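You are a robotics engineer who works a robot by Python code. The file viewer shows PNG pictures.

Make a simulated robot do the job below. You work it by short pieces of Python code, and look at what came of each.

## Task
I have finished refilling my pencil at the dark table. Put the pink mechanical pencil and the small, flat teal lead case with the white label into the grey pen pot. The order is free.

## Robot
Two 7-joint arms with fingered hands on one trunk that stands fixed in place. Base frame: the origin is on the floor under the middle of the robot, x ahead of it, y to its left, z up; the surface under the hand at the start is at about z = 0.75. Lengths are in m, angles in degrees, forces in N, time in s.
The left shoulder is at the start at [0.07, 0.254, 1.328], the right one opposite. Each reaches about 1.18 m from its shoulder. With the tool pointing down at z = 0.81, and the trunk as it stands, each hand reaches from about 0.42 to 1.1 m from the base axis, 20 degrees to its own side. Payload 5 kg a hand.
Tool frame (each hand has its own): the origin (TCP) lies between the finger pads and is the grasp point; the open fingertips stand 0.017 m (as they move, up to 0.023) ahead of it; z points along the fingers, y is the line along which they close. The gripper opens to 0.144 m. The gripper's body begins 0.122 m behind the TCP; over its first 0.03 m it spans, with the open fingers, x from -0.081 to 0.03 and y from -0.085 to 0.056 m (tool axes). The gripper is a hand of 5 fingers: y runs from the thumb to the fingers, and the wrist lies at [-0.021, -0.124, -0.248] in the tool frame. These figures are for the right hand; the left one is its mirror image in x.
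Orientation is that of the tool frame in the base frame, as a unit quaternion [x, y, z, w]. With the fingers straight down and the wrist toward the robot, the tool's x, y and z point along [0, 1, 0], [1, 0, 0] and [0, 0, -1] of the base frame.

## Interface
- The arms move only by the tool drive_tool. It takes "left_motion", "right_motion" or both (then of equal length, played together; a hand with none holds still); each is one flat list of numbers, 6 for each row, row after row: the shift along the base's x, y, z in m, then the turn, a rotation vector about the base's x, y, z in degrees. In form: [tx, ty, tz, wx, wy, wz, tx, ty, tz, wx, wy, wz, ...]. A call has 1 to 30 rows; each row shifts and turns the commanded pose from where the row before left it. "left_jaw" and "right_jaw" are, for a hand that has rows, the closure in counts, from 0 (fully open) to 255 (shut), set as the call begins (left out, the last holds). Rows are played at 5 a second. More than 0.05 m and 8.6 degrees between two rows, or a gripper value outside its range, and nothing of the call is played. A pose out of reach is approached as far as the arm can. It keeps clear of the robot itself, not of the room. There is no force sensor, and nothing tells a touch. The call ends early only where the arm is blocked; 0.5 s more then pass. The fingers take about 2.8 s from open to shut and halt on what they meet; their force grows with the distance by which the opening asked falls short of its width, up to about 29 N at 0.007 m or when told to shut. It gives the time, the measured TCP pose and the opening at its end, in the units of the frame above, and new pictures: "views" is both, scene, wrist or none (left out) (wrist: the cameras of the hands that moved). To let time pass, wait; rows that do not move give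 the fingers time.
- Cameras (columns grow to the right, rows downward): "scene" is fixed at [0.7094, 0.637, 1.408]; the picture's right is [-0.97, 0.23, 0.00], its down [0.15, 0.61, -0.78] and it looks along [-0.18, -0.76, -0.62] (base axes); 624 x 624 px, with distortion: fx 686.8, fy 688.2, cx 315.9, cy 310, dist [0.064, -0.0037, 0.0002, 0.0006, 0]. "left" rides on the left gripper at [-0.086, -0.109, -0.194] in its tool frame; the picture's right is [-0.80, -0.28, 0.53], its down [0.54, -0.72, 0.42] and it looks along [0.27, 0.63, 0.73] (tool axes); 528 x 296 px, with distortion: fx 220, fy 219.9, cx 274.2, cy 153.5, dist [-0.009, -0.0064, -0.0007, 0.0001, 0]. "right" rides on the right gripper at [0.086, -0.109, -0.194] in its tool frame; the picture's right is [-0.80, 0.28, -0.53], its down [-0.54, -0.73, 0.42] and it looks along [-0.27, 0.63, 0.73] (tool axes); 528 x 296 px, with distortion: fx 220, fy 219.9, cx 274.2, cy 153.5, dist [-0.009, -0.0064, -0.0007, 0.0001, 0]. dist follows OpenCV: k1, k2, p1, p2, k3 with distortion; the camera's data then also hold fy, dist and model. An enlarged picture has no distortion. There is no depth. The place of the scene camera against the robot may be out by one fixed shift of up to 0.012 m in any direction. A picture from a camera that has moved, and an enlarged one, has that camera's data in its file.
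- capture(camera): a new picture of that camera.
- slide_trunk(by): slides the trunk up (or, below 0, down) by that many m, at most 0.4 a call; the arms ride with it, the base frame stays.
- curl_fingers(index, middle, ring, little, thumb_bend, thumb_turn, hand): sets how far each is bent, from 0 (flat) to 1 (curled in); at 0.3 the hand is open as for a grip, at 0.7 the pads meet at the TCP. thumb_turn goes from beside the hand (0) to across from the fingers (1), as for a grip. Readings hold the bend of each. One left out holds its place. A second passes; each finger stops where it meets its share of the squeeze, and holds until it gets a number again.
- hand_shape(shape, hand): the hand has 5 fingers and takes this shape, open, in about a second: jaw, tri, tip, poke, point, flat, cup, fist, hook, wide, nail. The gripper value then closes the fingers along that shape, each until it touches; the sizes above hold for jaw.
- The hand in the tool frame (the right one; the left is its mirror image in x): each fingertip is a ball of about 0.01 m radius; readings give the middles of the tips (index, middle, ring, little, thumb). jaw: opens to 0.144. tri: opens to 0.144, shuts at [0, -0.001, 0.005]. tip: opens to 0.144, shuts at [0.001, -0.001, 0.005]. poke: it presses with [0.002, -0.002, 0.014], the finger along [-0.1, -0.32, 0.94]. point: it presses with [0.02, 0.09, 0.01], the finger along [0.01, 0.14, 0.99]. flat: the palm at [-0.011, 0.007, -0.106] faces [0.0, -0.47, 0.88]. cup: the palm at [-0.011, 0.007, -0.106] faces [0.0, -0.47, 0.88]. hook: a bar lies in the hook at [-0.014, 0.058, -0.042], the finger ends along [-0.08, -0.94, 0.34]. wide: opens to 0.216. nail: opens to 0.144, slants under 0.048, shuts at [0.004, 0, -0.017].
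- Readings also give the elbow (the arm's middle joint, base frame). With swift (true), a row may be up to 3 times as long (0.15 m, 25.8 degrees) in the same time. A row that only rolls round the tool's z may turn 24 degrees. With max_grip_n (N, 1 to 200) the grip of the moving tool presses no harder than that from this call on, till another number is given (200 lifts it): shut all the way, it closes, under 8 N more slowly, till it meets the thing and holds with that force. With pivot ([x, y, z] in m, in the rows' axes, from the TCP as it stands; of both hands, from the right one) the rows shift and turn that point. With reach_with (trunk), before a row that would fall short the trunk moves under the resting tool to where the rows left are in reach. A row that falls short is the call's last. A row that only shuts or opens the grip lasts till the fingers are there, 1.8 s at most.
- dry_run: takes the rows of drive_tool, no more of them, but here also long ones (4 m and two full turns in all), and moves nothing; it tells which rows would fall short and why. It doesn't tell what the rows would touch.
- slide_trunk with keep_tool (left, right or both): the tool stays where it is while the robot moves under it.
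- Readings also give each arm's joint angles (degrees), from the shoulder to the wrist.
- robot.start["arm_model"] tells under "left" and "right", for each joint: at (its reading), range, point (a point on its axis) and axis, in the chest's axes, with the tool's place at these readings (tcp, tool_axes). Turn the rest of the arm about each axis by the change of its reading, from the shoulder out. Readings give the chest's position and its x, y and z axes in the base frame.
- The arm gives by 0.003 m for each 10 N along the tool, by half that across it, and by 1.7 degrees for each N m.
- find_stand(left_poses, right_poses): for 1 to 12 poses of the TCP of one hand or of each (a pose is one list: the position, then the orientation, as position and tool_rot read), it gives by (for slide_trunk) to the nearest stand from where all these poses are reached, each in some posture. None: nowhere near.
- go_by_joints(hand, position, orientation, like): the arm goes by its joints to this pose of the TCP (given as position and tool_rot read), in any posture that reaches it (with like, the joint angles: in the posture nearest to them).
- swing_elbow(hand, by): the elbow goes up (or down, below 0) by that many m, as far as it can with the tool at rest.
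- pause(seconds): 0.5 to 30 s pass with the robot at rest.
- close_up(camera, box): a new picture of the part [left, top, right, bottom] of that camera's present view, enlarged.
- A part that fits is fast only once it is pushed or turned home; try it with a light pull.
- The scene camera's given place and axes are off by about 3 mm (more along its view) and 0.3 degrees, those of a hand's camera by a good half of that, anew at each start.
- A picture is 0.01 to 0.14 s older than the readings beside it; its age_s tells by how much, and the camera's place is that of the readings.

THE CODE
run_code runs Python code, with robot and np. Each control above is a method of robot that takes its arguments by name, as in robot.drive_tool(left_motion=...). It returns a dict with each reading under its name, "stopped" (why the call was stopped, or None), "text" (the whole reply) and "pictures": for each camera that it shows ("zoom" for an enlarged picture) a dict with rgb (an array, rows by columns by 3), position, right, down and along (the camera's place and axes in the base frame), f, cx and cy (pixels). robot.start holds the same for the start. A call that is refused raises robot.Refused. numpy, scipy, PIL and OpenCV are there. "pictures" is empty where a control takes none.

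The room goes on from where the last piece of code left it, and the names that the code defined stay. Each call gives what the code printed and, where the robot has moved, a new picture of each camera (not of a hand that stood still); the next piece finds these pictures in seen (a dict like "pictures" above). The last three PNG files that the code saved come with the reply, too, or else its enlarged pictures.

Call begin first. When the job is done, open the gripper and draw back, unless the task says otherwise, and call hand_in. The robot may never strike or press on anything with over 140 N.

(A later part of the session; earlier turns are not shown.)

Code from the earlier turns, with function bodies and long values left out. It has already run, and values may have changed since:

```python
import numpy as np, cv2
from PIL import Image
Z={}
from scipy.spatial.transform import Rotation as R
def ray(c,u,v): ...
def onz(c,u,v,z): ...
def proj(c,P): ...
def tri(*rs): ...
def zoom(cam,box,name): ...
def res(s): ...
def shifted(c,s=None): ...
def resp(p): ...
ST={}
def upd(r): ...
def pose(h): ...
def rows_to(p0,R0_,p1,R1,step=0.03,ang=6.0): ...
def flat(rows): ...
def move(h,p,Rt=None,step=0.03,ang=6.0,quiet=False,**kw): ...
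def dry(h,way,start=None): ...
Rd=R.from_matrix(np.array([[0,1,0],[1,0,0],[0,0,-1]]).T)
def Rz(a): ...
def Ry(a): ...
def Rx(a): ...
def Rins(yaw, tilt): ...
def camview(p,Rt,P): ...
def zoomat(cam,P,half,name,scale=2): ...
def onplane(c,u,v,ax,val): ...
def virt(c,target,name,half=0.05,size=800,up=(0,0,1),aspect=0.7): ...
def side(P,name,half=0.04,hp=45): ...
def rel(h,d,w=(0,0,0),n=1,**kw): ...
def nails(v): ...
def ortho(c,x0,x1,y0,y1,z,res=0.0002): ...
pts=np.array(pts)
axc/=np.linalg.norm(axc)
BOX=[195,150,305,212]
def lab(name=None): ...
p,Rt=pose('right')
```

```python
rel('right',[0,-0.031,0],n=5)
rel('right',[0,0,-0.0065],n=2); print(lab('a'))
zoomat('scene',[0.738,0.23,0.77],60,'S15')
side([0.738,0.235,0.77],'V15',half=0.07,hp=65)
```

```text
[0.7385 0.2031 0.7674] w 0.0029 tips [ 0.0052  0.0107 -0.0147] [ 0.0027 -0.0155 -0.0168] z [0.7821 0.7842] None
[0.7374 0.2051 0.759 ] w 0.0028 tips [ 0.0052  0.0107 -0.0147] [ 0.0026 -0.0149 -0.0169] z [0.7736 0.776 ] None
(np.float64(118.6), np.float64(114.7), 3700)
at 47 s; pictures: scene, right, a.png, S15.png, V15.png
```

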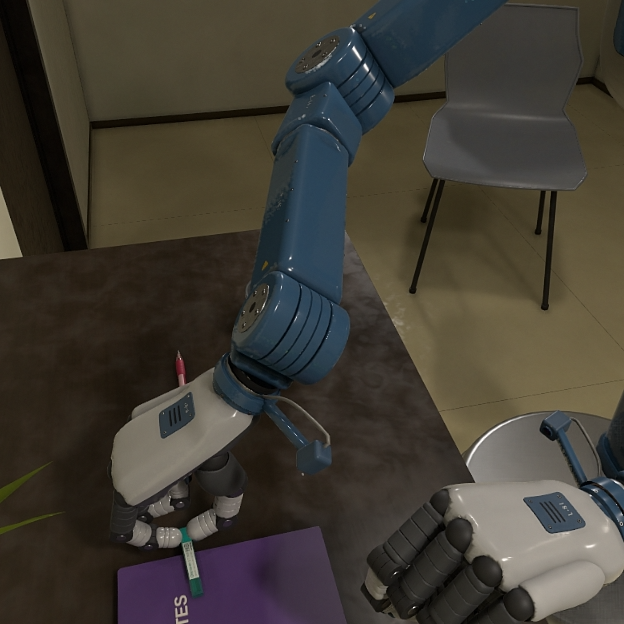

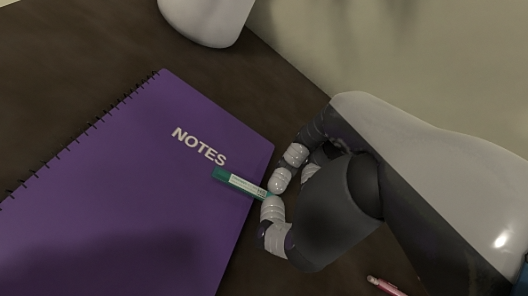

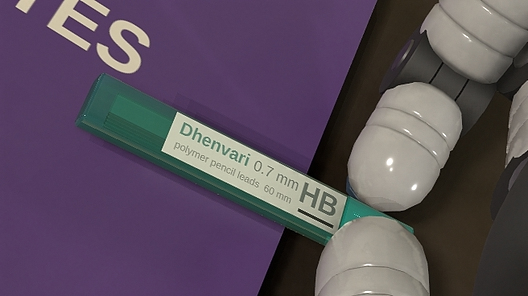

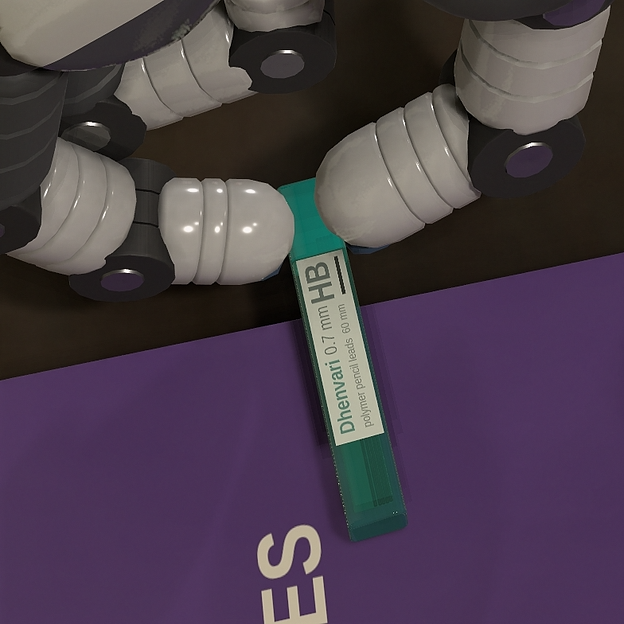

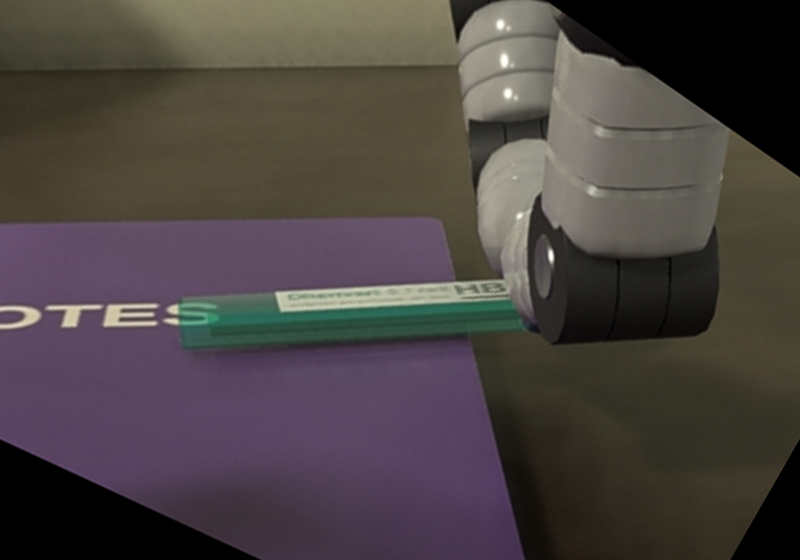

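```python
rel('right',[0,0,-0.0008])
rel('right',[0,0,0],n=3,right_jaw=200)
rel('right',[0,0,0.06],n=3)
upd(robot.hand_shape(shape='tip',hand='right'))
for j in (230,200):
    r=rel('right',[0,0,0],n=2,right_jaw=j,max_grip_n=200); print(r['right_fingertips'],r['right_bend'])
zoomat('scene',[0.738,0.22,0.80],80,'S16')
zoomat('right',[0.738,0.23,0.77],60,'Rc16')
side([0.738,0.215,0.795],'V16',half=0.09,hp=90)
```

```text
[0.7376 0.2052 0.7586] w 0.0027 tips [ 0.0052  0.0107 -0.0147] [ 0.003  -0.0152 -0.0173] z [0.7732 0.776 ] None
[0.7375 0.2052 0.7586] w 0.0317 tips [ 0.0031  0.0262 -0.0153] [ 0.0029 -0.0268 -0.0168] z [0.7738 0.7755] None
[0.7371 0.2035 0.8202] w 0.0317 tips [ 0.0031  0.0262 -0.0153] [ 0.0029 -0.0268 -0.0168] z [0.8354 0.8371] None
[0.737 0.204 0.82 ] w 0.0132 tips [0.0013 0.0155 0.0056] [-0.0005 -0.0178  0.0051] z [0.8143 0.815 ] None
[[0.0013, 0.0155, 0.0056], [-0.0125, -0.0045, -0.0668], [-0.0356, -0.01, -0.079], [-0.0517, -0.0112, -0.0885], [-0.0005, -0.0178, 0.0051]] [0.66, 0.93, 0.95, 0.96, 0.67, 1.0]
[0.737  0.2039 0.82  ] w 0.03 tips [0.0001 0.0251 0.0061] [ 0.0005 -0.0271  0.0039] z [0.8138 0.8162] None
[[0.0001, 0.0251, 0.0061], [-0.0123, -0.0049, -0.0664], [-0.0349, -0.0094, -0.079], [-0.0517, -0.0112, -0.0885], [0.0005, -0.0271, 0.0039]] [0.61, 0.93, 0.95, 0.96, 0.62, 1.0]
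at 55 s; pictures: scene, right, S16.png, Rc16.png, V16.png
```

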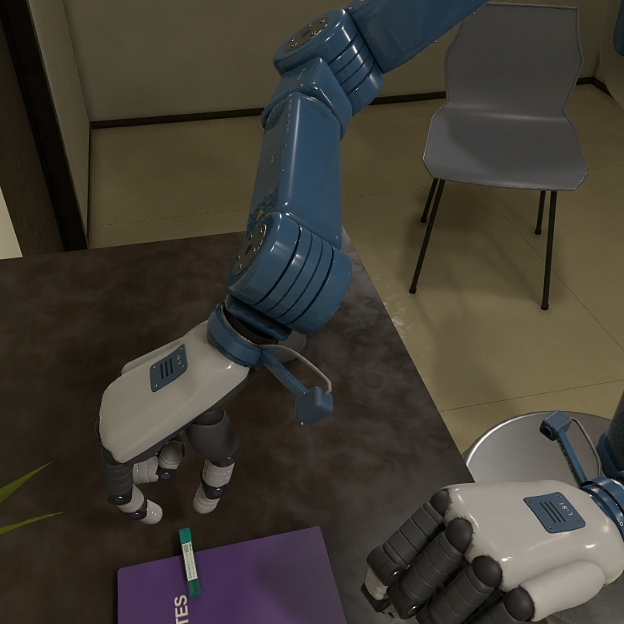

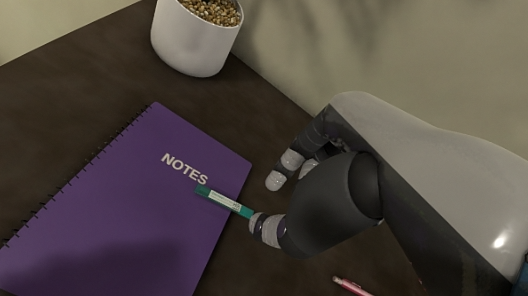

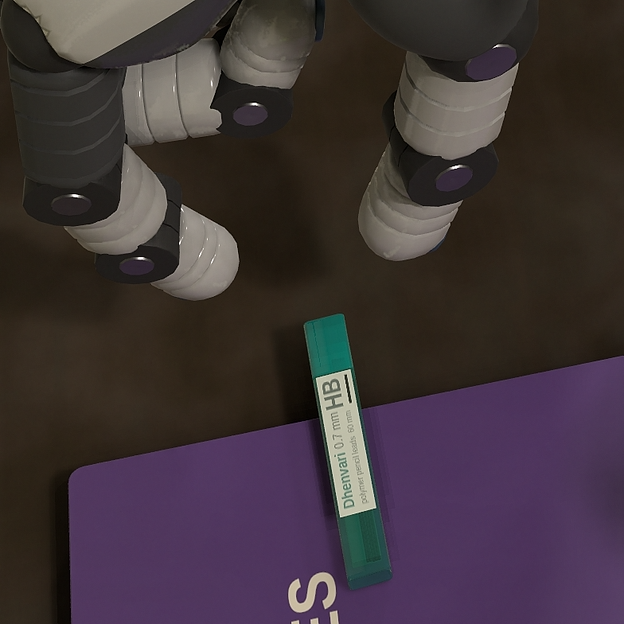

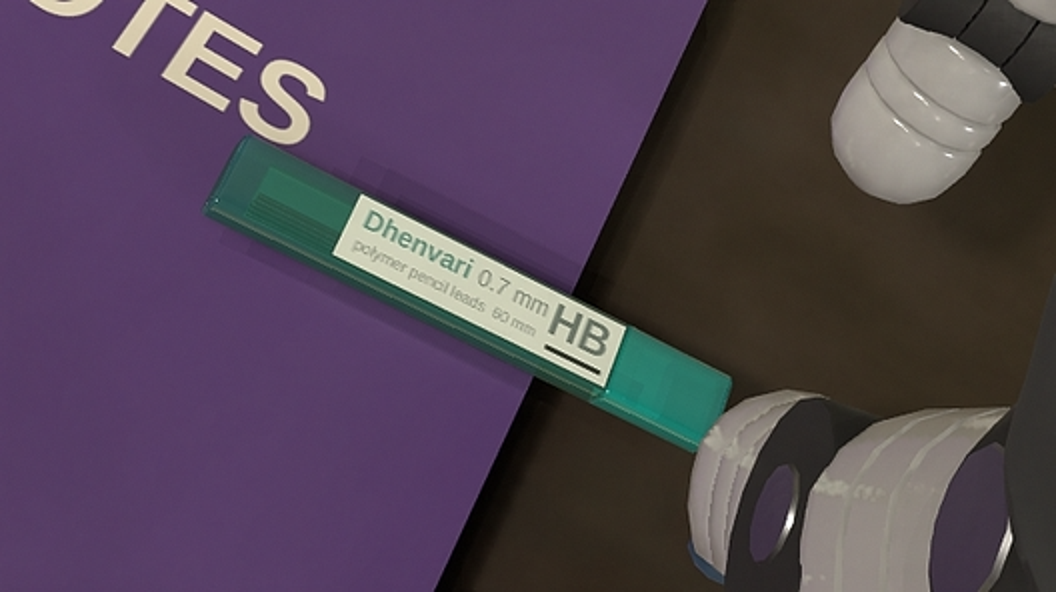

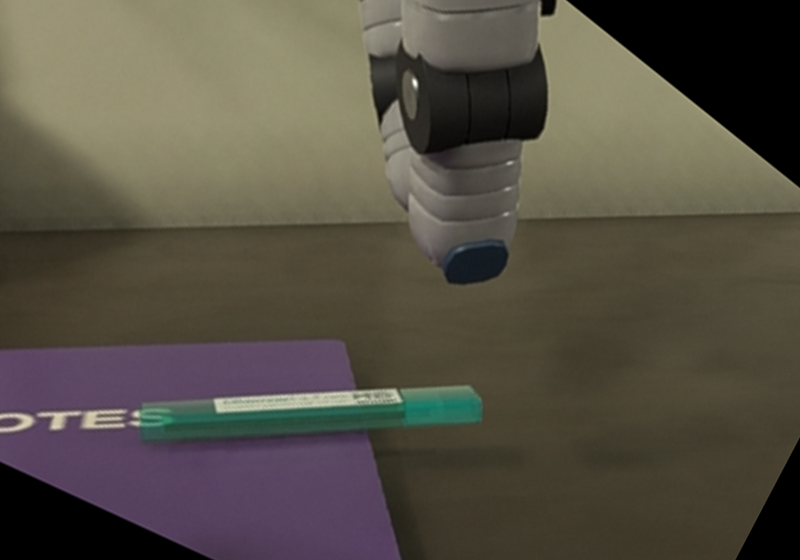

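```python
c=Z['Rc16']
L=[onz(c,u/2,v/2,0.7688) for u,v in [(603,387),(627,326),(333,252),(360,194)]]
for q in L: print(q)
ax=(L[2]+L[3]-L[0]-L[1]); ax/=np.linalg.norm(ax); print('axis',ax,np.degrees(np.arctan2(ax[0],ax[1])))
print('cap end',onz(c,731/2,378/2,0.7685),onz(c,705/2,437/2,0.7685),'edge',onz(c,585/2,275/2,0.762),onz(c,500/2,450/2,0.762))
print('V16 check',tri(ray(c,603/2,387/2),ray(Z['V16'],402,402)))
print('scene label',[onz(Z['S16'],u,v,0.7688) for u,v in [(351,369),(316,375),(376,510),(340,517)]])
mid=(L[0]+L[1])/2; G=mid-ax*0.0075; G[2]=0.7656; print('G',G)
yaw=-np.degrees(np.arctan2(ax[0],ax[1]))
Rg=Rz(yaw)*Rx(15)*Rd; print(Rg.as_matrix())
pin=np.array([0.0007,-0.001,0.0053])
move('right',G-Rg.apply(pin)+[0,0,0.025],Rg,step=0.01,ang=4)
zoomat('scene',[0.738,0.21,0.78],70,'S17')
zoomat('right',[0.738,0.22,0.775],60,'Rc17')
side([0.738,0.19,0.785],'V17',half=0.09,hp=90)
```

```text
[0.7323 0.2148 0.7688]
[0.7417 0.2151 0.7688]
[0.7301 0.2559 0.7688]
[0.7388 0.2565 0.7688]
axis [-0.0613  0.9981  0.    ] -3.512123776032794
cap end [0.7429 0.1977 0.7685] [0.7334 0.1981 0.7685] edge [0.7482 0.2219 0.762 ] [0.7204 0.2224 0.762 ]
V16 check (array([0.7326, 0.2149, 0.768 ]), [0.000299847977817844, 0.00029984797781789036])
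scene label [array([0.7312, 0.2173, 0.7688]), array([0.7404, 0.217 , 0.7688]), array([0.7289, 0.2595, 0.7688]), array([0.738 , 0.2592, 0.7688])]
G [0.7374 0.2075 0.7656]
[[-0.0592  0.9981 -0.0159]
 [ 0.9641  0.0613  0.2583]
 [ 0.2588  0.     -0.9659]]
right at [0.7398 0.2061 0.7962] err [0.0012 0.0006 0.0007] rot err [-0.2  0.   0.1] w 0.03 q [53.2, 8.3, -78.6, 83.1, 21.4, -65.1, 79.6] elbow [0.4485, -0.2878, 1.0536]
at 56 s; pictures: scene, right, S17.png, Rc17.png, V17.png
```

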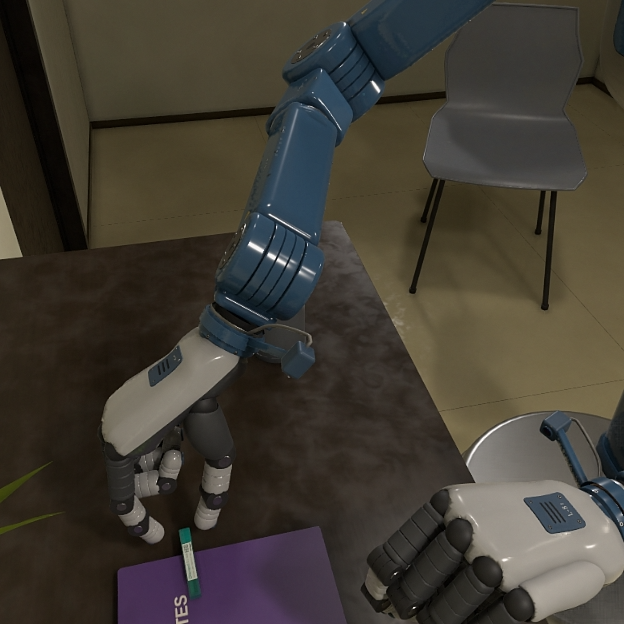

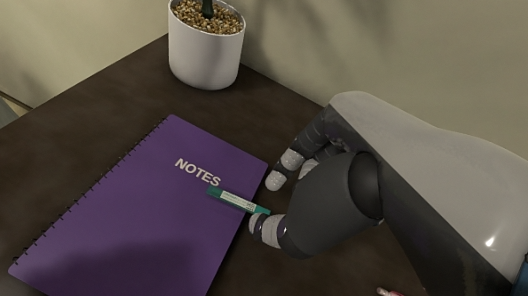

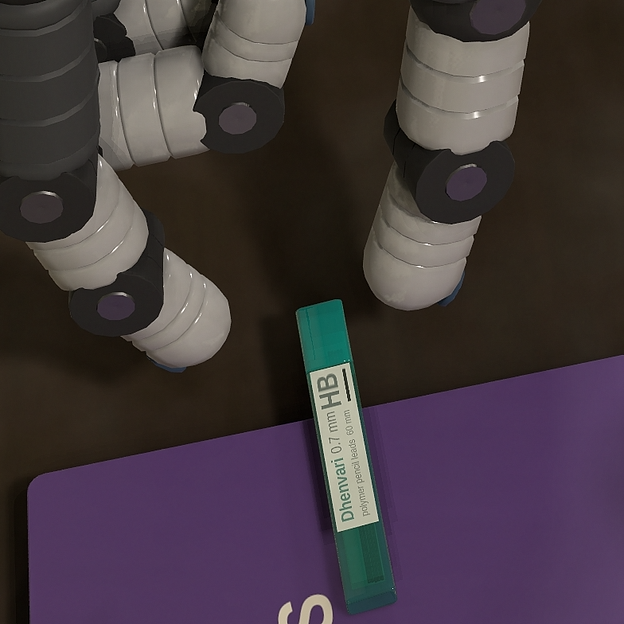

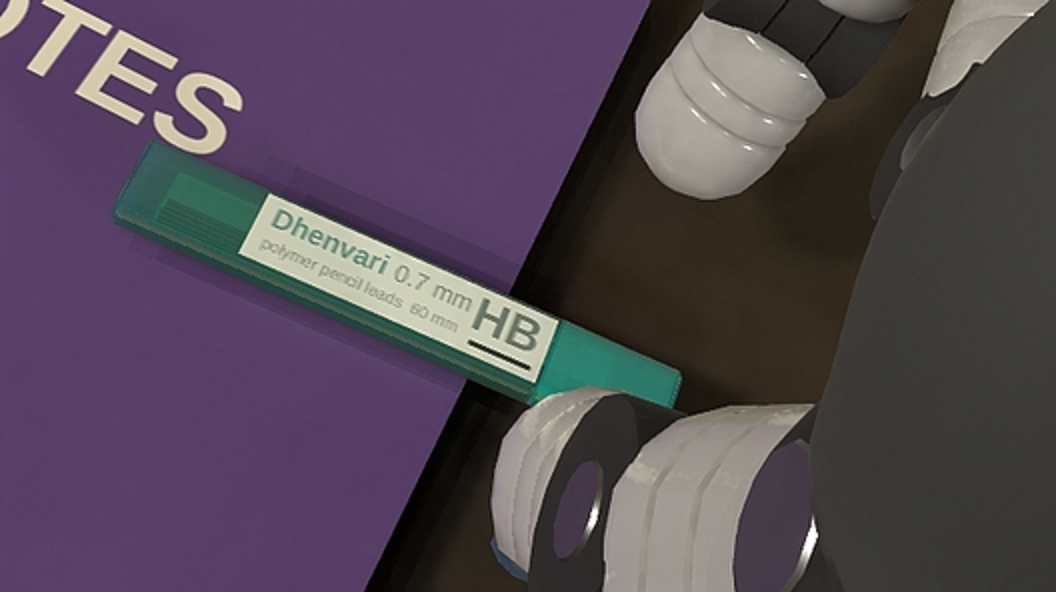

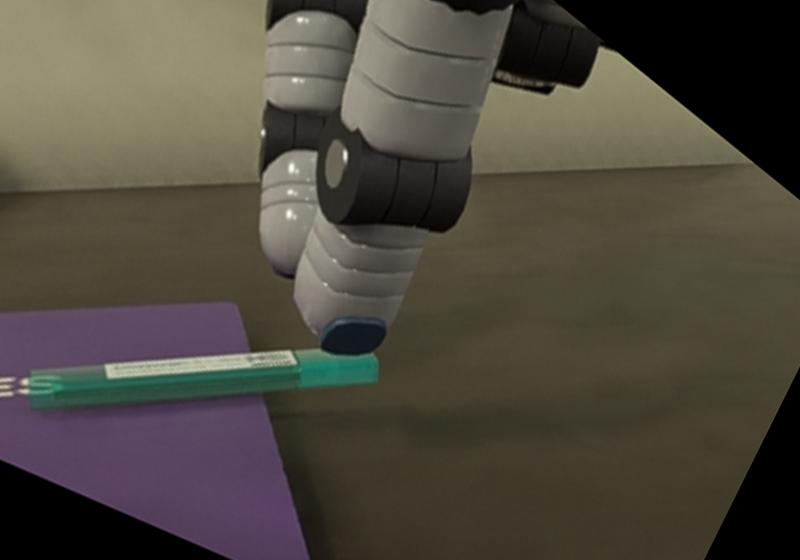

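```python
def tipsW(h='right'):
    p,Rt=pose(h); return (p+Rt.apply(np.array(ST[h+'_fingertips'])))[[0,4]]
T=tipsW(); print(T); print(proj(Z['Rc17'],T)*2,proj(Z['V17'],T),proj(Z['S17'],T))
rel('right',[-0.001,-0.0005,-0.012],n=2,right_jaw=212)
rel('right',[0,0,-0.012],n=3)
T=tipsW(); print(T)
zoomat('scene',[0.738,0.21,0.77],55,'S18')
zoomat('right',[0.738,0.22,0.77],55,'Rc18')
side([0.738,0.20,0.77],'V18',half=0.06,hp=60)
print(proj(Z['Rc18'],T)*2,proj(Z['V18'],T),proj(Z['S18'],T))
```

```text
[[0.7647 0.2093 0.7903]
 [0.7127 0.2059 0.7926]]
[[710.8749 117.0909]
 [586.4248 481.4582]] [[300.1285 231.5204]
 [346.0544 282.1259]] [[188.1558 308.7602]
 [413.9836 244.8329]]
[0.7389 0.2047 0.7838] w 0.0241 tips [0.0009 0.0176 0.0042] [ 0.0017 -0.0168  0.0024] z [0.78   0.7819] None
[0.7387 0.2062 0.7715] w 0.024 tips [0.0015 0.0218 0.0058] [ 0.0001 -0.0233  0.0039] z [0.7663 0.7678] None
[[0.7603 0.2105 0.7663]
 [0.7154 0.2058 0.7678]]
[[663.6762 191.7364]
 [558.2402 540.9931]] [[313.5866 261.4461]
 [382.6432 346.7406]] [[191.8802 352.3827]
 [433.7062 276.2439]]
at 58 s; pictures: scene, right, S18.png, Rc18.png, V18.png
```

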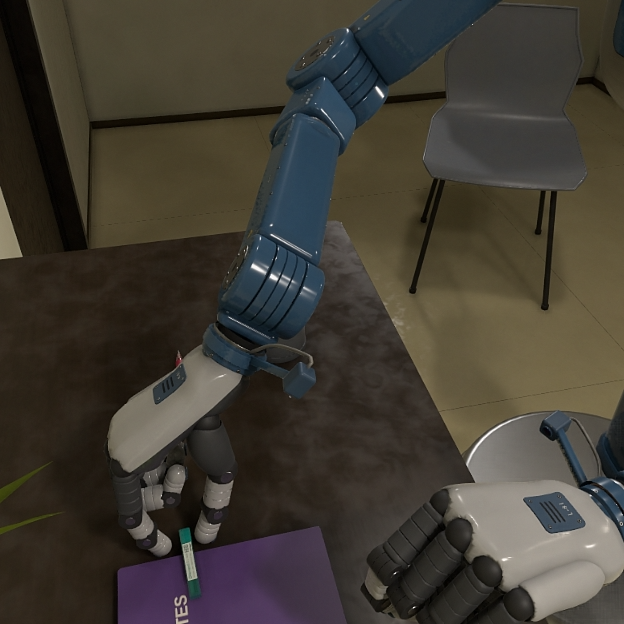

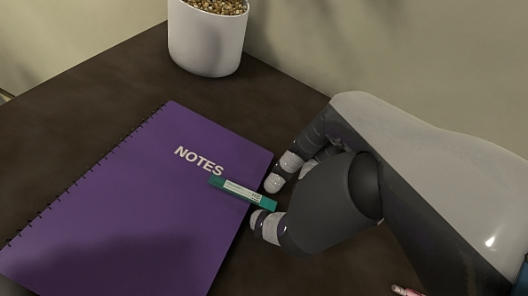

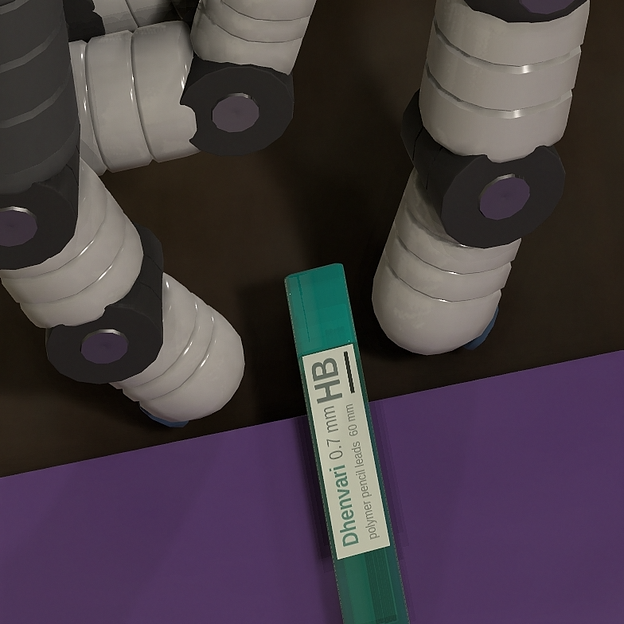

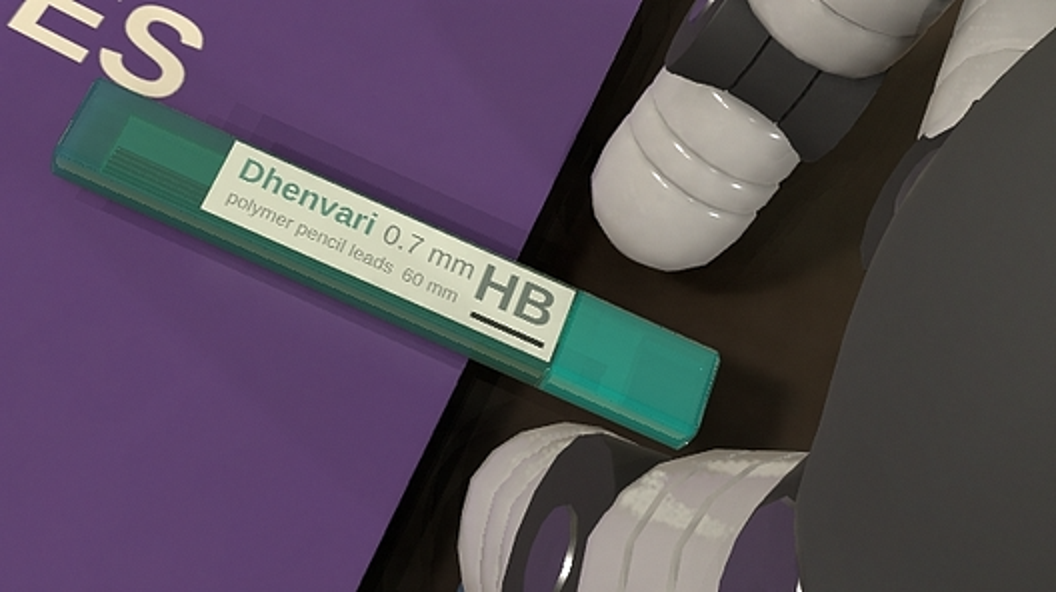

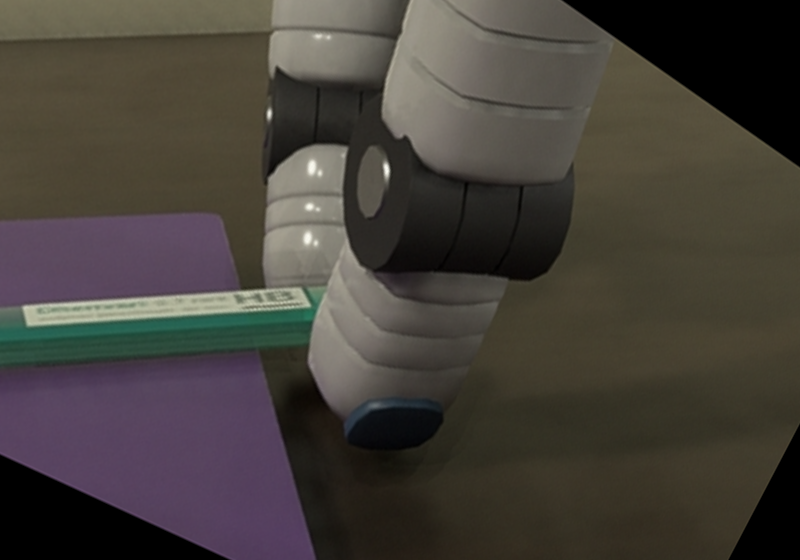

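```python
rel('right',[0,0,-0.0007])
rel('right',[0,0,0],n=5,right_jaw=255,max_grip_n=6)
zoomat('scene',[0.738,0.22,0.77],55,'S19')
print(lab())
rel('right',[0,0,0.012],n=3); print(lab())
upd(robot.pause(seconds=4)); print(lab(),ST['right_grip_width'])
zoomat('right',[0.738,0.23,0.78],55,'Rc19')
side([0.738,0.23,0.777],'V19',half=0.06,hp=60)
```

```text
[0.7386 0.2063 0.7717] w 0.024 tips [0.0015 0.0218 0.0058] [ 0.0001 -0.0233  0.0039] z [0.7665 0.768 ] None
[0.7386 0.2062 0.7718] w 0.0067 tips [0.0021 0.0125 0.0059] [ 0.0003 -0.0164  0.0044] z [0.7666 0.7676] None
(np.float64(102.6), np.float64(160.1), 4064)
[0.7391 0.2053 0.7831] w 0.0067 tips [0.0021 0.0125 0.0059] [ 0.0003 -0.0164  0.0044] z [0.7779 0.7789] None
(np.float64(101.3), np.float64(164.8), 3968)
(np.float64(101.3), np.float64(164.4), 3875) 0.0067
at 66 s; pictures: scene, right, S19.png, Rc19.png, V19.png
```

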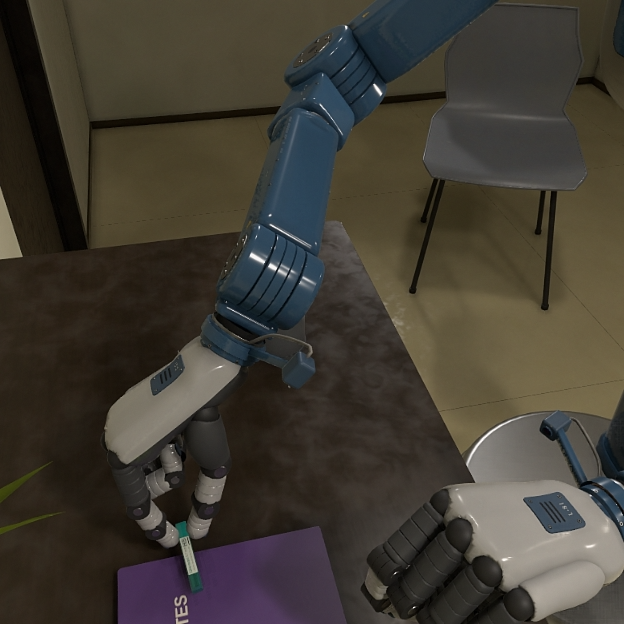

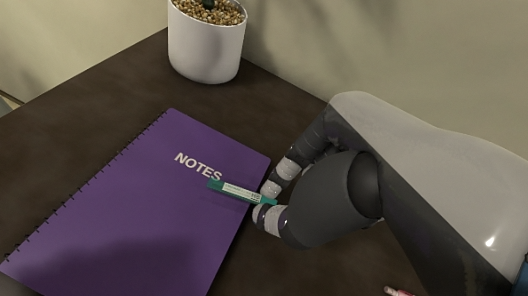

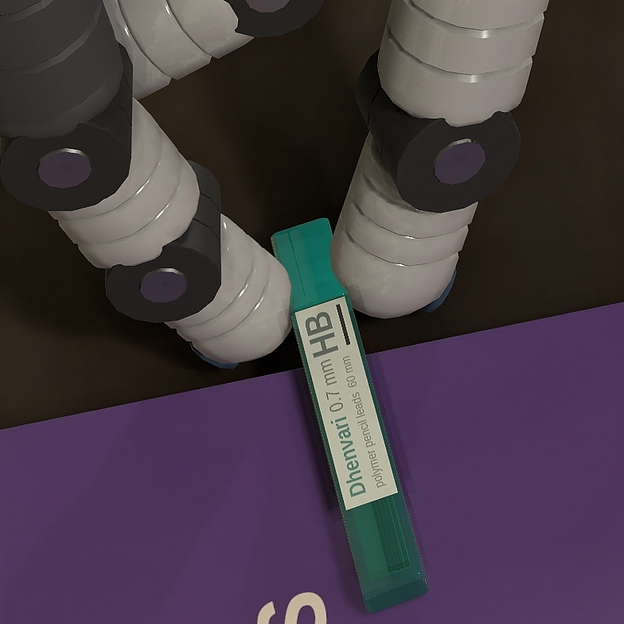

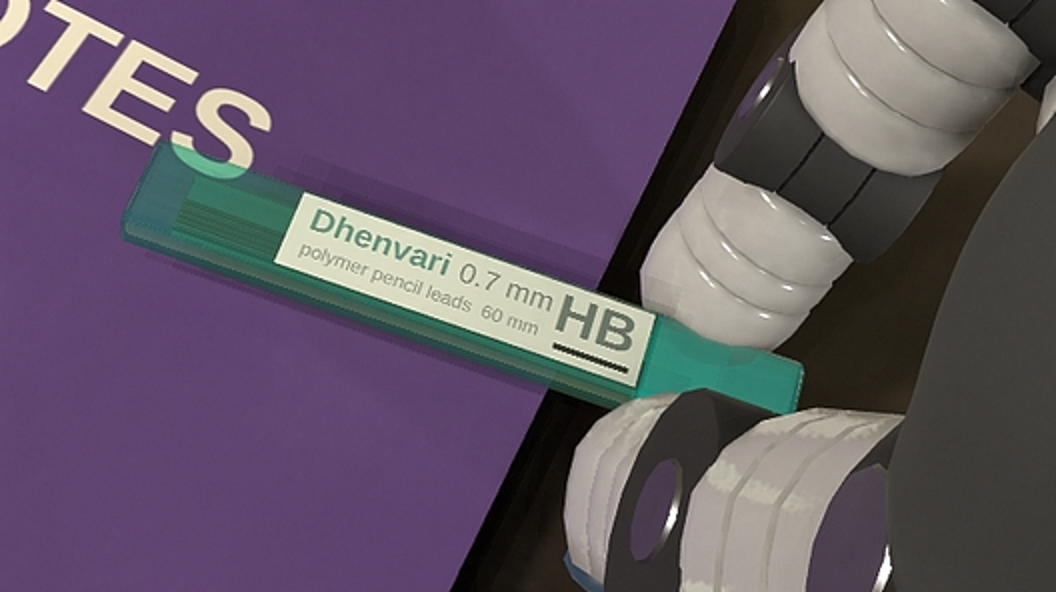

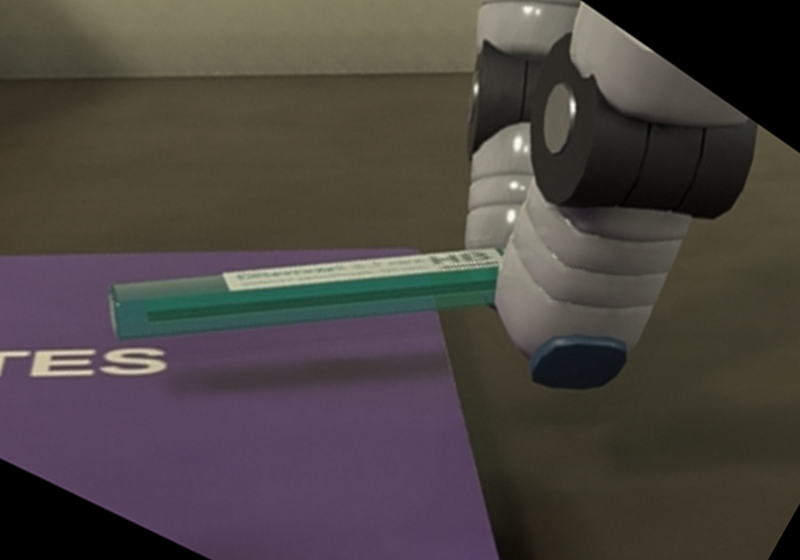

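```python
p,Rt=pose('right'); pts=[]
for a,b in zip([(636,387),(657,314),(274,260),(302,192)],[(499,266),(490,249),(230,290),(223,273)]):
    q,e=tri(ray(Z['Rc19'],a[0]/2,a[1]/2),ray(Z['V19'],*b)); pts.append(Rt.inv().apply(q-p)); print(q,e,pts[-1])
pts=np.array(pts); axc=(pts[2]+pts[3]-pts[0]-pts[1]); axc/=np.linalg.norm(axc); print('axis',axc)
def align(R0_,a_tool,target):
    a=R0_.apply(a_tool); t=np.array(target,float); t/=np.linalg.norm(t)
    v=np.cross(a,t); return R.from_rotvec(v/np.linalg.norm(v)*np.arccos(a@t))*R0_
POT=np.array([0.5816,-0.0873,0.845])
for yaw in (90,110,130):
    Ri=align(Rins(yaw,15),axc,[0,0,-1]); print(yaw,Ri.as_matrix()[:,2],Ri.as_matrix()[:,1])
    dry('right',[(p+[0,-0.02,0.12],Rt),([0.68,0.05,0.97],Rz(60)*Rd),([POT[0]+0.03,POT[1],0.97],Ri),([POT[0],POT[1],0.95],Ri),([POT[0],POT[1],0.85],Ri)])
```

```text
[0.7339 0.2152 0.7802] [0.0003259198037350664, 0.0003259198037350421] [ 0.0091 -0.0045  0.0055]
[0.7431 0.216  0.7801] [7.204194711118043e-05, 7.204194711107523e-05] [0.0093 0.0046 0.0056]
[0.7284 0.2558 0.7791] [0.0003525065756927196, 0.00035250657569269305] [ 0.0483 -0.0075  0.0171]
[0.7371 0.2569 0.779 ] [0.00047296202174912366, 0.00047296202174900397] [0.0488 0.0013 0.0173]
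axis [ 0.9561 -0.0764  0.283 ]
90 [ 0.9589  0.0207 -0.283 ] [0.001  0.9971 0.0764]
every row is in reach
right fingertips at the last pose, as now bent (base frame): [[0.586, -0.074, 0.847], [0.505, -0.093, 0.884], [0.503, -0.099, 0.909], [0.5, -0.1, 0.927], [0.585, -0.103, 0.847]]
110 [ 0.894   0.3474 -0.283 ] [-0.3401  0.9373  0.0764]
every row is in reach
right fingertips at the last pose, as now bent (base frame): [[0.582, -0.073, 0.847], [0.512, -0.118, 0.884], [0.512, -0.124, 0.909], [0.509, -0.127, 0.927], [0.59, -0.1, 0.847]]
130 [ 0.7212  0.6322 -0.283 ] [-0.6401  0.7644  0.0764]
every row is in reach
right fingertips at the last pose, as now bent (base frame): [[0.577, -0.074, 0.847], [0.527, -0.14, 0.884], [0.529, -0.146, 0.909], [0.528, -0.149, 0.927], [0.594, -0.096, 0.847]]
at 66 s; pictures: scene
```

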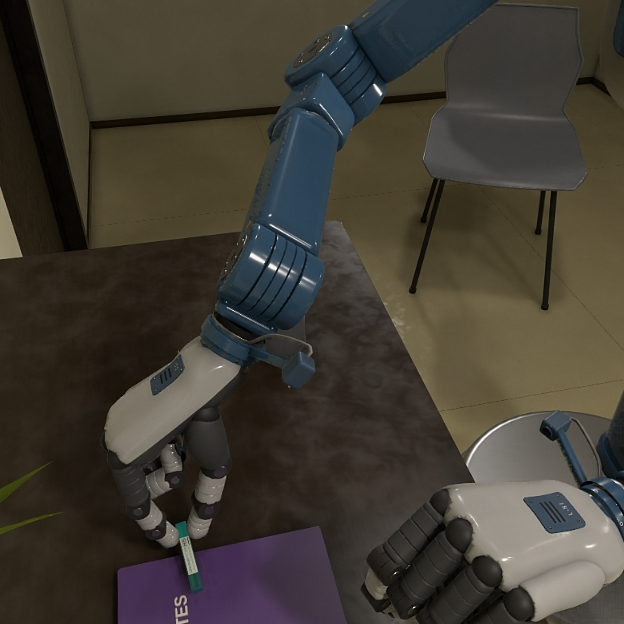

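```python
Ri=align(Rins(110,15),axc,[0,0,-1])
p,Rt=pose('right')
move('right',p+[0,-0.02,0.11],Rt,step=0.02); print(lab())
move('right',[0.68,0.05,0.96],Rz(60)*Rd,step=0.025,ang=6); print(lab())
move('right',[POT[0]+0.01,POT[1],0.96],Ri,step=0.025,ang=6); print(lab())
```

```text
right at [0.7384 0.1852 0.8913] err [-0.0007 -0.0001 -0.0018] rot err [ 0.  -0.1 -0.1] w 0.007 q [58.1, 11.7, -75.1, 92.4, 27.0, -73.4, 78.4] elbow [0.4689, -0.3157, 1.0888]
(np.float64(104.5), np.float64(155.0), 3782)
right at [0.6796 0.051  0.962 ] err [-0.0004  0.001   0.002 ] rot err [ 0.2 -0.1 -0.2] w 0.0067 q [71.6, 31.7, -81.2, 105.5, 65.8, -56.6, 14.7] elbow [0.4669, -0.47, 1.2006]
(np.float64(102.3), np.float64(165.4), 4276)
right at [ 0.5934 -0.0873  0.9605] err [0.0018 0.     0.0005] rot err [-0.1  0.1  0.1] w 0.0067 q [31.3, 63.5, -67.5, 129.4, -18.6, -5.1, -5.7] elbow [0.2066, -0.6583, 1.1315]
(np.float64(103.3), np.float64(160.5), 4457)
at 75 s; pictures: scene, right, 172_zoom.png, 174_zoom.png, 176_zoom.png
```

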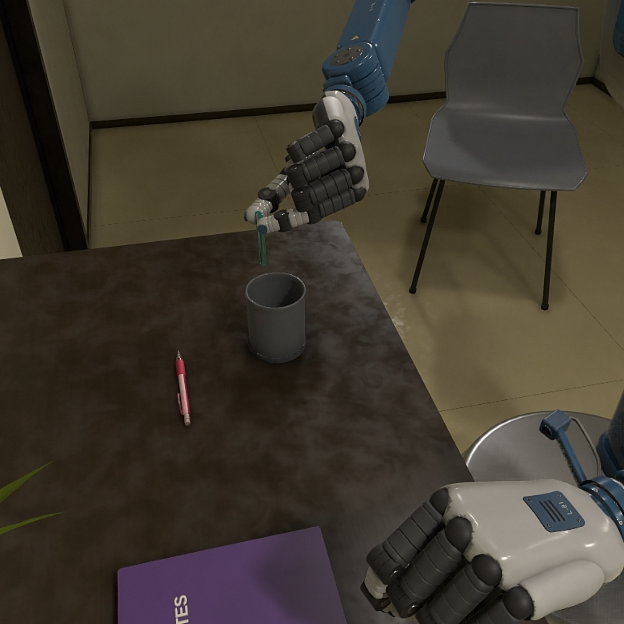

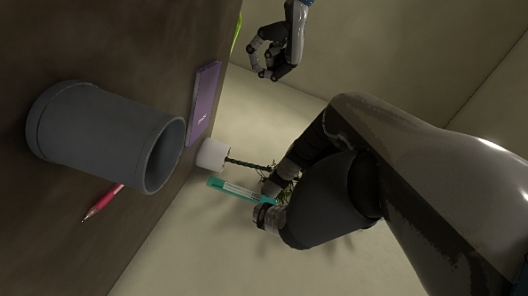

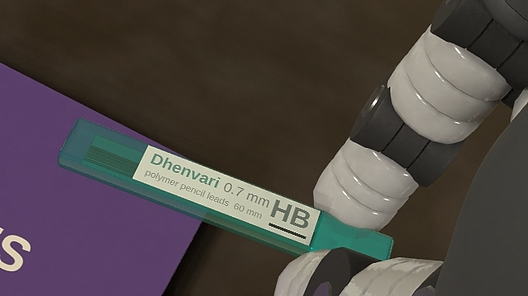

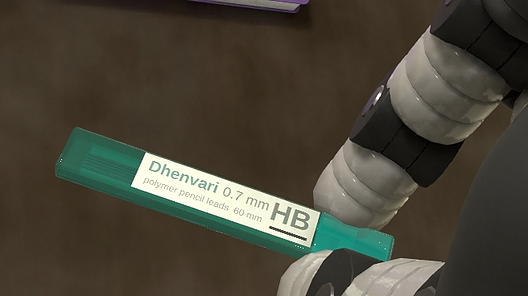

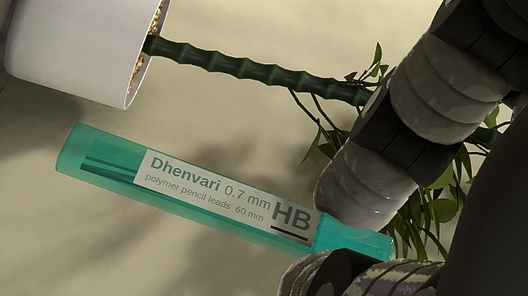

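```python
z=zoomat('right',[0.5816,-0.0873,0.83],130,'Rp20')
v=virt(z,[0.5816,-0.0873,0.83],'Vp20',half=0.08,size=800,aspect=1.0)
def circle(c,r,zz,n=72):
    t=np.linspace(0,2*np.pi,n); return np.c_[c[0]+r*np.cos(t),c[1]+r*np.sin(t),np.full(n,zz)]
im=v['rgb'].copy()
for P in (circle(POT,0.0416,0.845),circle(POT,0.0416,0.75)):
    for u,w in proj(v,P): cv2.circle(im,(int(u),int(w)),1,(255,0,0),-1)
Image.fromarray(im).save('Vp20.png')
import os; os.remove('Rp20.png')
```

```text
at 75 s; pictures: Vp20.png
```

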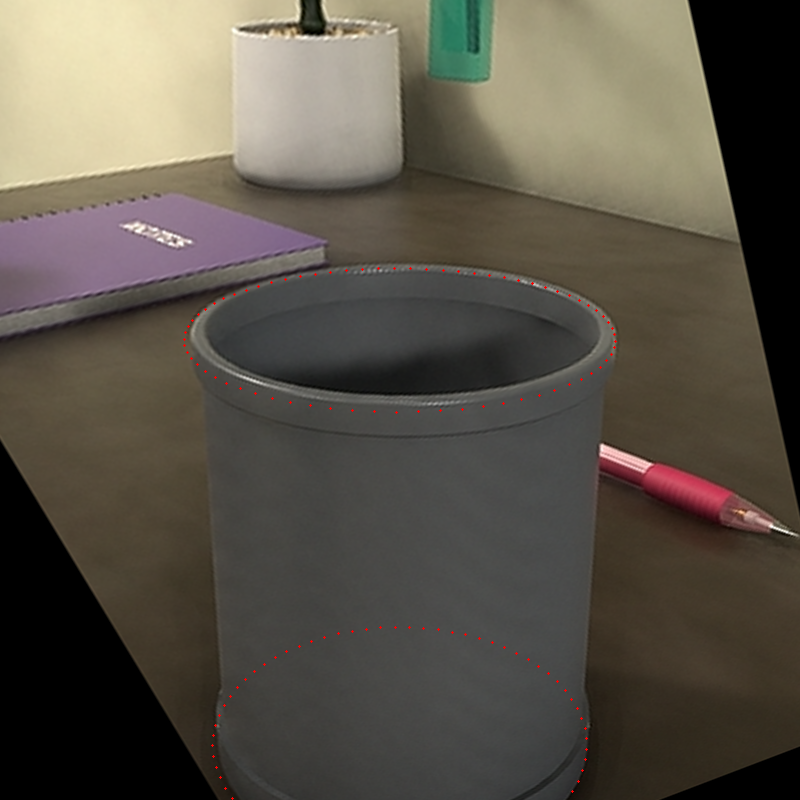

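```python
tgt=np.array([POT[0],POT[1],0.0])-Ri.apply(pin)*[1,1,0]
move('right',tgt+[0.003,0,0.925],Ri,step=0.015)
move('right',tgt+[0.003,0,0.875],Ri,step=0.01)
z=zoomat('right',[0.5816,-0.0873,0.86],110,'tmp'); os.remove('tmp.png')
virt(z,[0.5816,-0.0873,0.86],'Vp21',half=0.08)
zoomat('scene',[0.57,-0.0873,0.85],70,'S21')
print(tipsW())
```

```text
right at [ 0.5778 -0.088   0.9243] err [-0.0019  0.0002 -0.0007] rot err [-0.1  0.2 -0.1] w 0.0067 q [22.2, 61.6, -62.0, 127.6, -22.3, -3.2, -7.1] elbow [0.1814, -0.6511, 1.1017]
right at [ 0.5794 -0.0891  0.8752] err [-0.0003 -0.0009  0.0002] rot err [-0.2 -0.4 -0.4] w 0.0067 q [14.0, 57.2, -56.4, 122.1, -25.5, 0.9, -9.9] elbow [0.1561, -0.6308, 1.0609]
[[ 0.5799 -0.0754  0.8724]
 [ 0.5878 -0.1028  0.8721]]
at 78 s; pictures: scene, right, Vp21.png, S21.png
```

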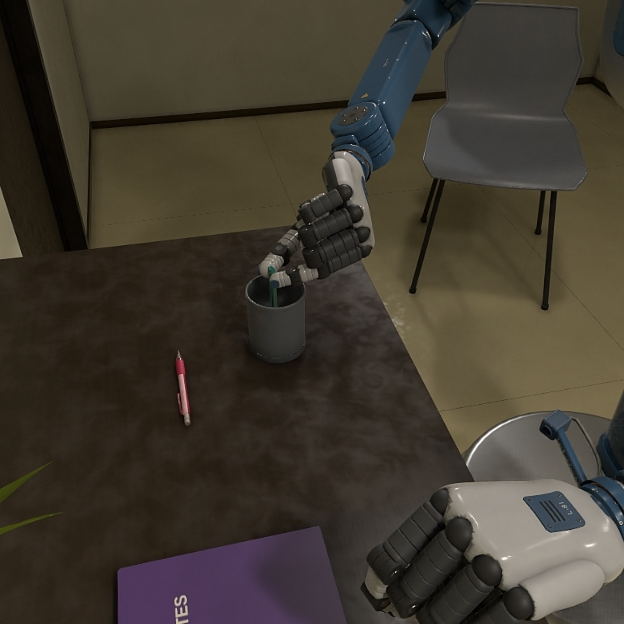

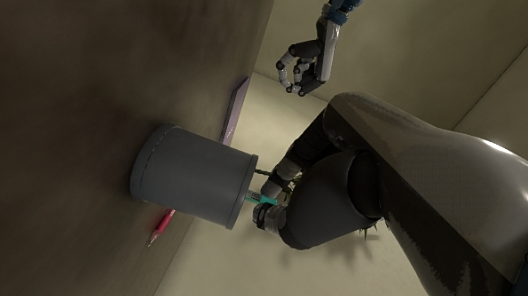

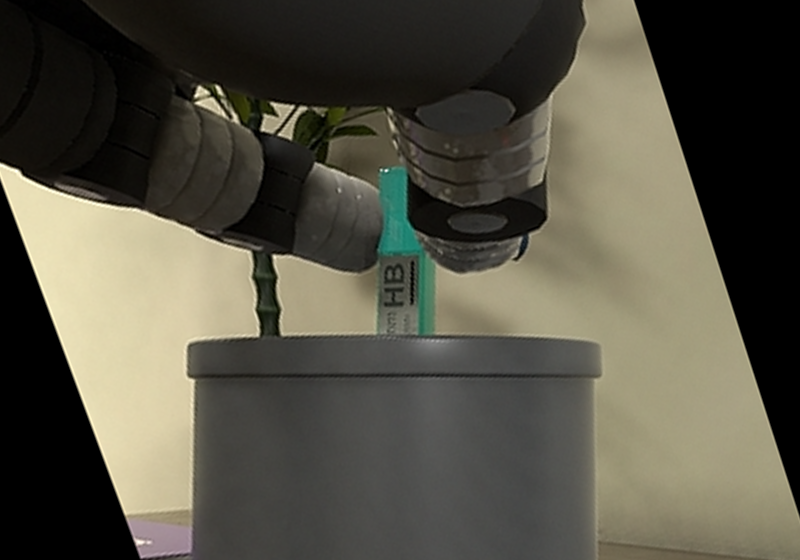

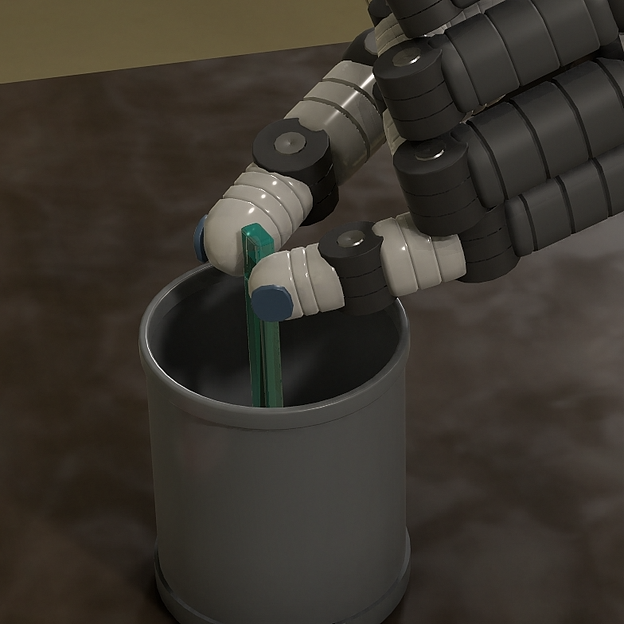

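```python
rel('right',[0.002,0.001,-0.011],n=3)
z=zoomat('right',[0.5816,-0.0873,0.85],110,'tmp'); os.remove('tmp.png')
virt(z,[0.5816,-0.0873,0.85],'Vp22',half=0.08)
rel('right',[0,0,0],n=4,right_jaw=215)
zoomat('scene',[0.57,-0.0873,0.84],70,'S22')
```

```text
[ 0.5831 -0.0875  0.8643] w 0.0067 tips [0.0021 0.0125 0.0059] [ 0.001  -0.0159  0.0037] z [0.8615 0.8612] None
[ 0.583  -0.0875  0.8642] w 0.0216 tips [0.0003 0.0221 0.0062] [-0.0002 -0.0234  0.0033] z [0.8637 0.8618] None
at 82 s; pictures: scene, right, Vp22.png, S22.png
```

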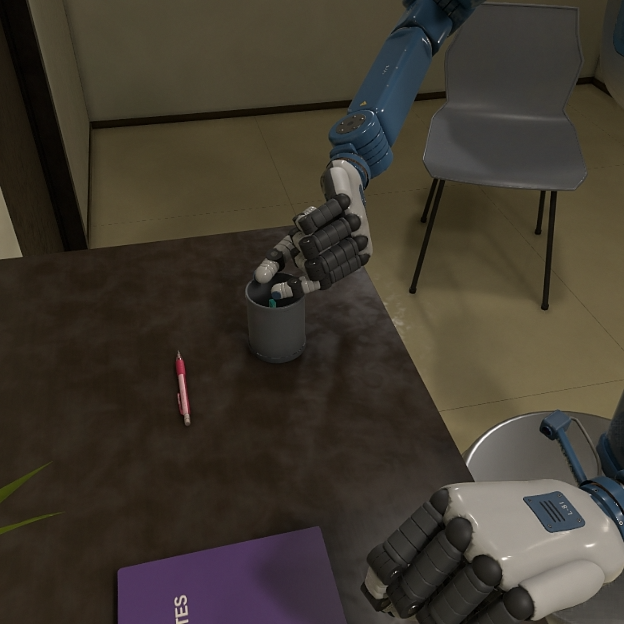

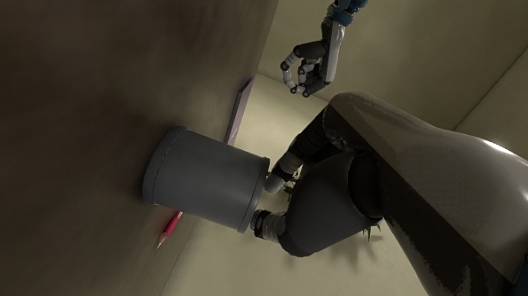

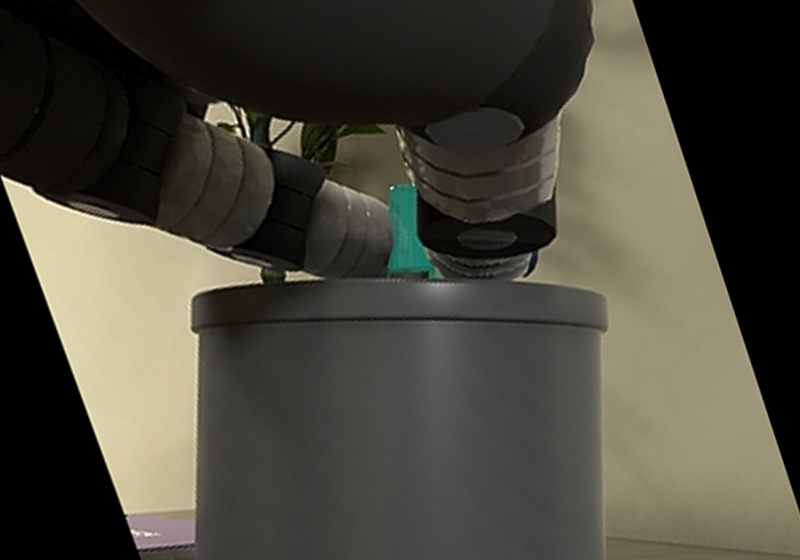

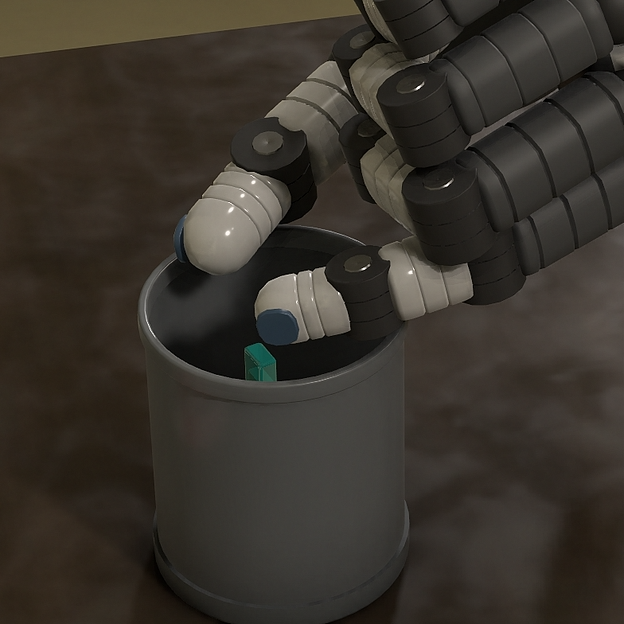

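```python
rel('right',[0,0,0.09],n=4)
p,Rt=pose('right')
dry('right',[([0.68,-0.07,0.97],Rz(60)*Rd),([0.7215,-0.072,0.93],Rd),([0.7215,-0.072,0.745],Rd)])
move('right',[0.68,-0.07,0.97],Rz(60)*Rd)
upd(robot.hand_shape(shape='nail',hand='right'))
move('right',[0.7215,-0.072,0.92],Rd,right_jaw=212,max_grip_n=200)
zoomat('right',[0.7215,-0.035,0.755],70,'Rq1')
zoomat('right',[0.5816,-0.087,0.83],80,'Rq1pot')
print(ST['right_fingertips'])
```

```text
[ 0.5824 -0.0878  0.9529] w 0.0216 tips [0.0003 0.0221 0.0062] [-0.0002 -0.0234  0.0033] z [0.9524 0.9505] None
every row is in reach
right fingertips at the last pose, as now bent (base frame): [[0.744, -0.07, 0.74], [0.716, -0.083, 0.813], [0.711, -0.106, 0.824], [0.71, -0.122, 0.834], [0.699, -0.071, 0.742]]
right at [ 0.6785 -0.0686  0.9704] err [-0.0015  0.0014  0.0004] rot err [ 0.3 -0.2 -0.3] w 0.0216 q [77.1, 45.6, -87.5, 110.1, 75.4, -49.4, 6.3] elbow [0.4144, -0.5626, 1.2535]
right at [ 0.7231 -0.0722  0.9205] err [ 0.0016 -0.0002  0.0005] rot err [ 0.5 -0.3  0. ] w 0.0267 q [69.7, 36.4, -85.5, 111.2, 35.6, -79.1, 78.4] elbow [0.4468, -0.5027, 1.1899]
[[0.0031, 0.0225, -0.016], [-0.0116, -0.0046, -0.0677], [-0.0346, -0.01, -0.0779], [-0.0519, -0.0112, -0.088], [0.0029, -0.0254, -0.0178]]
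at 90 s; pictures: scene, right, Rq1.png, Rq1pot.png
```

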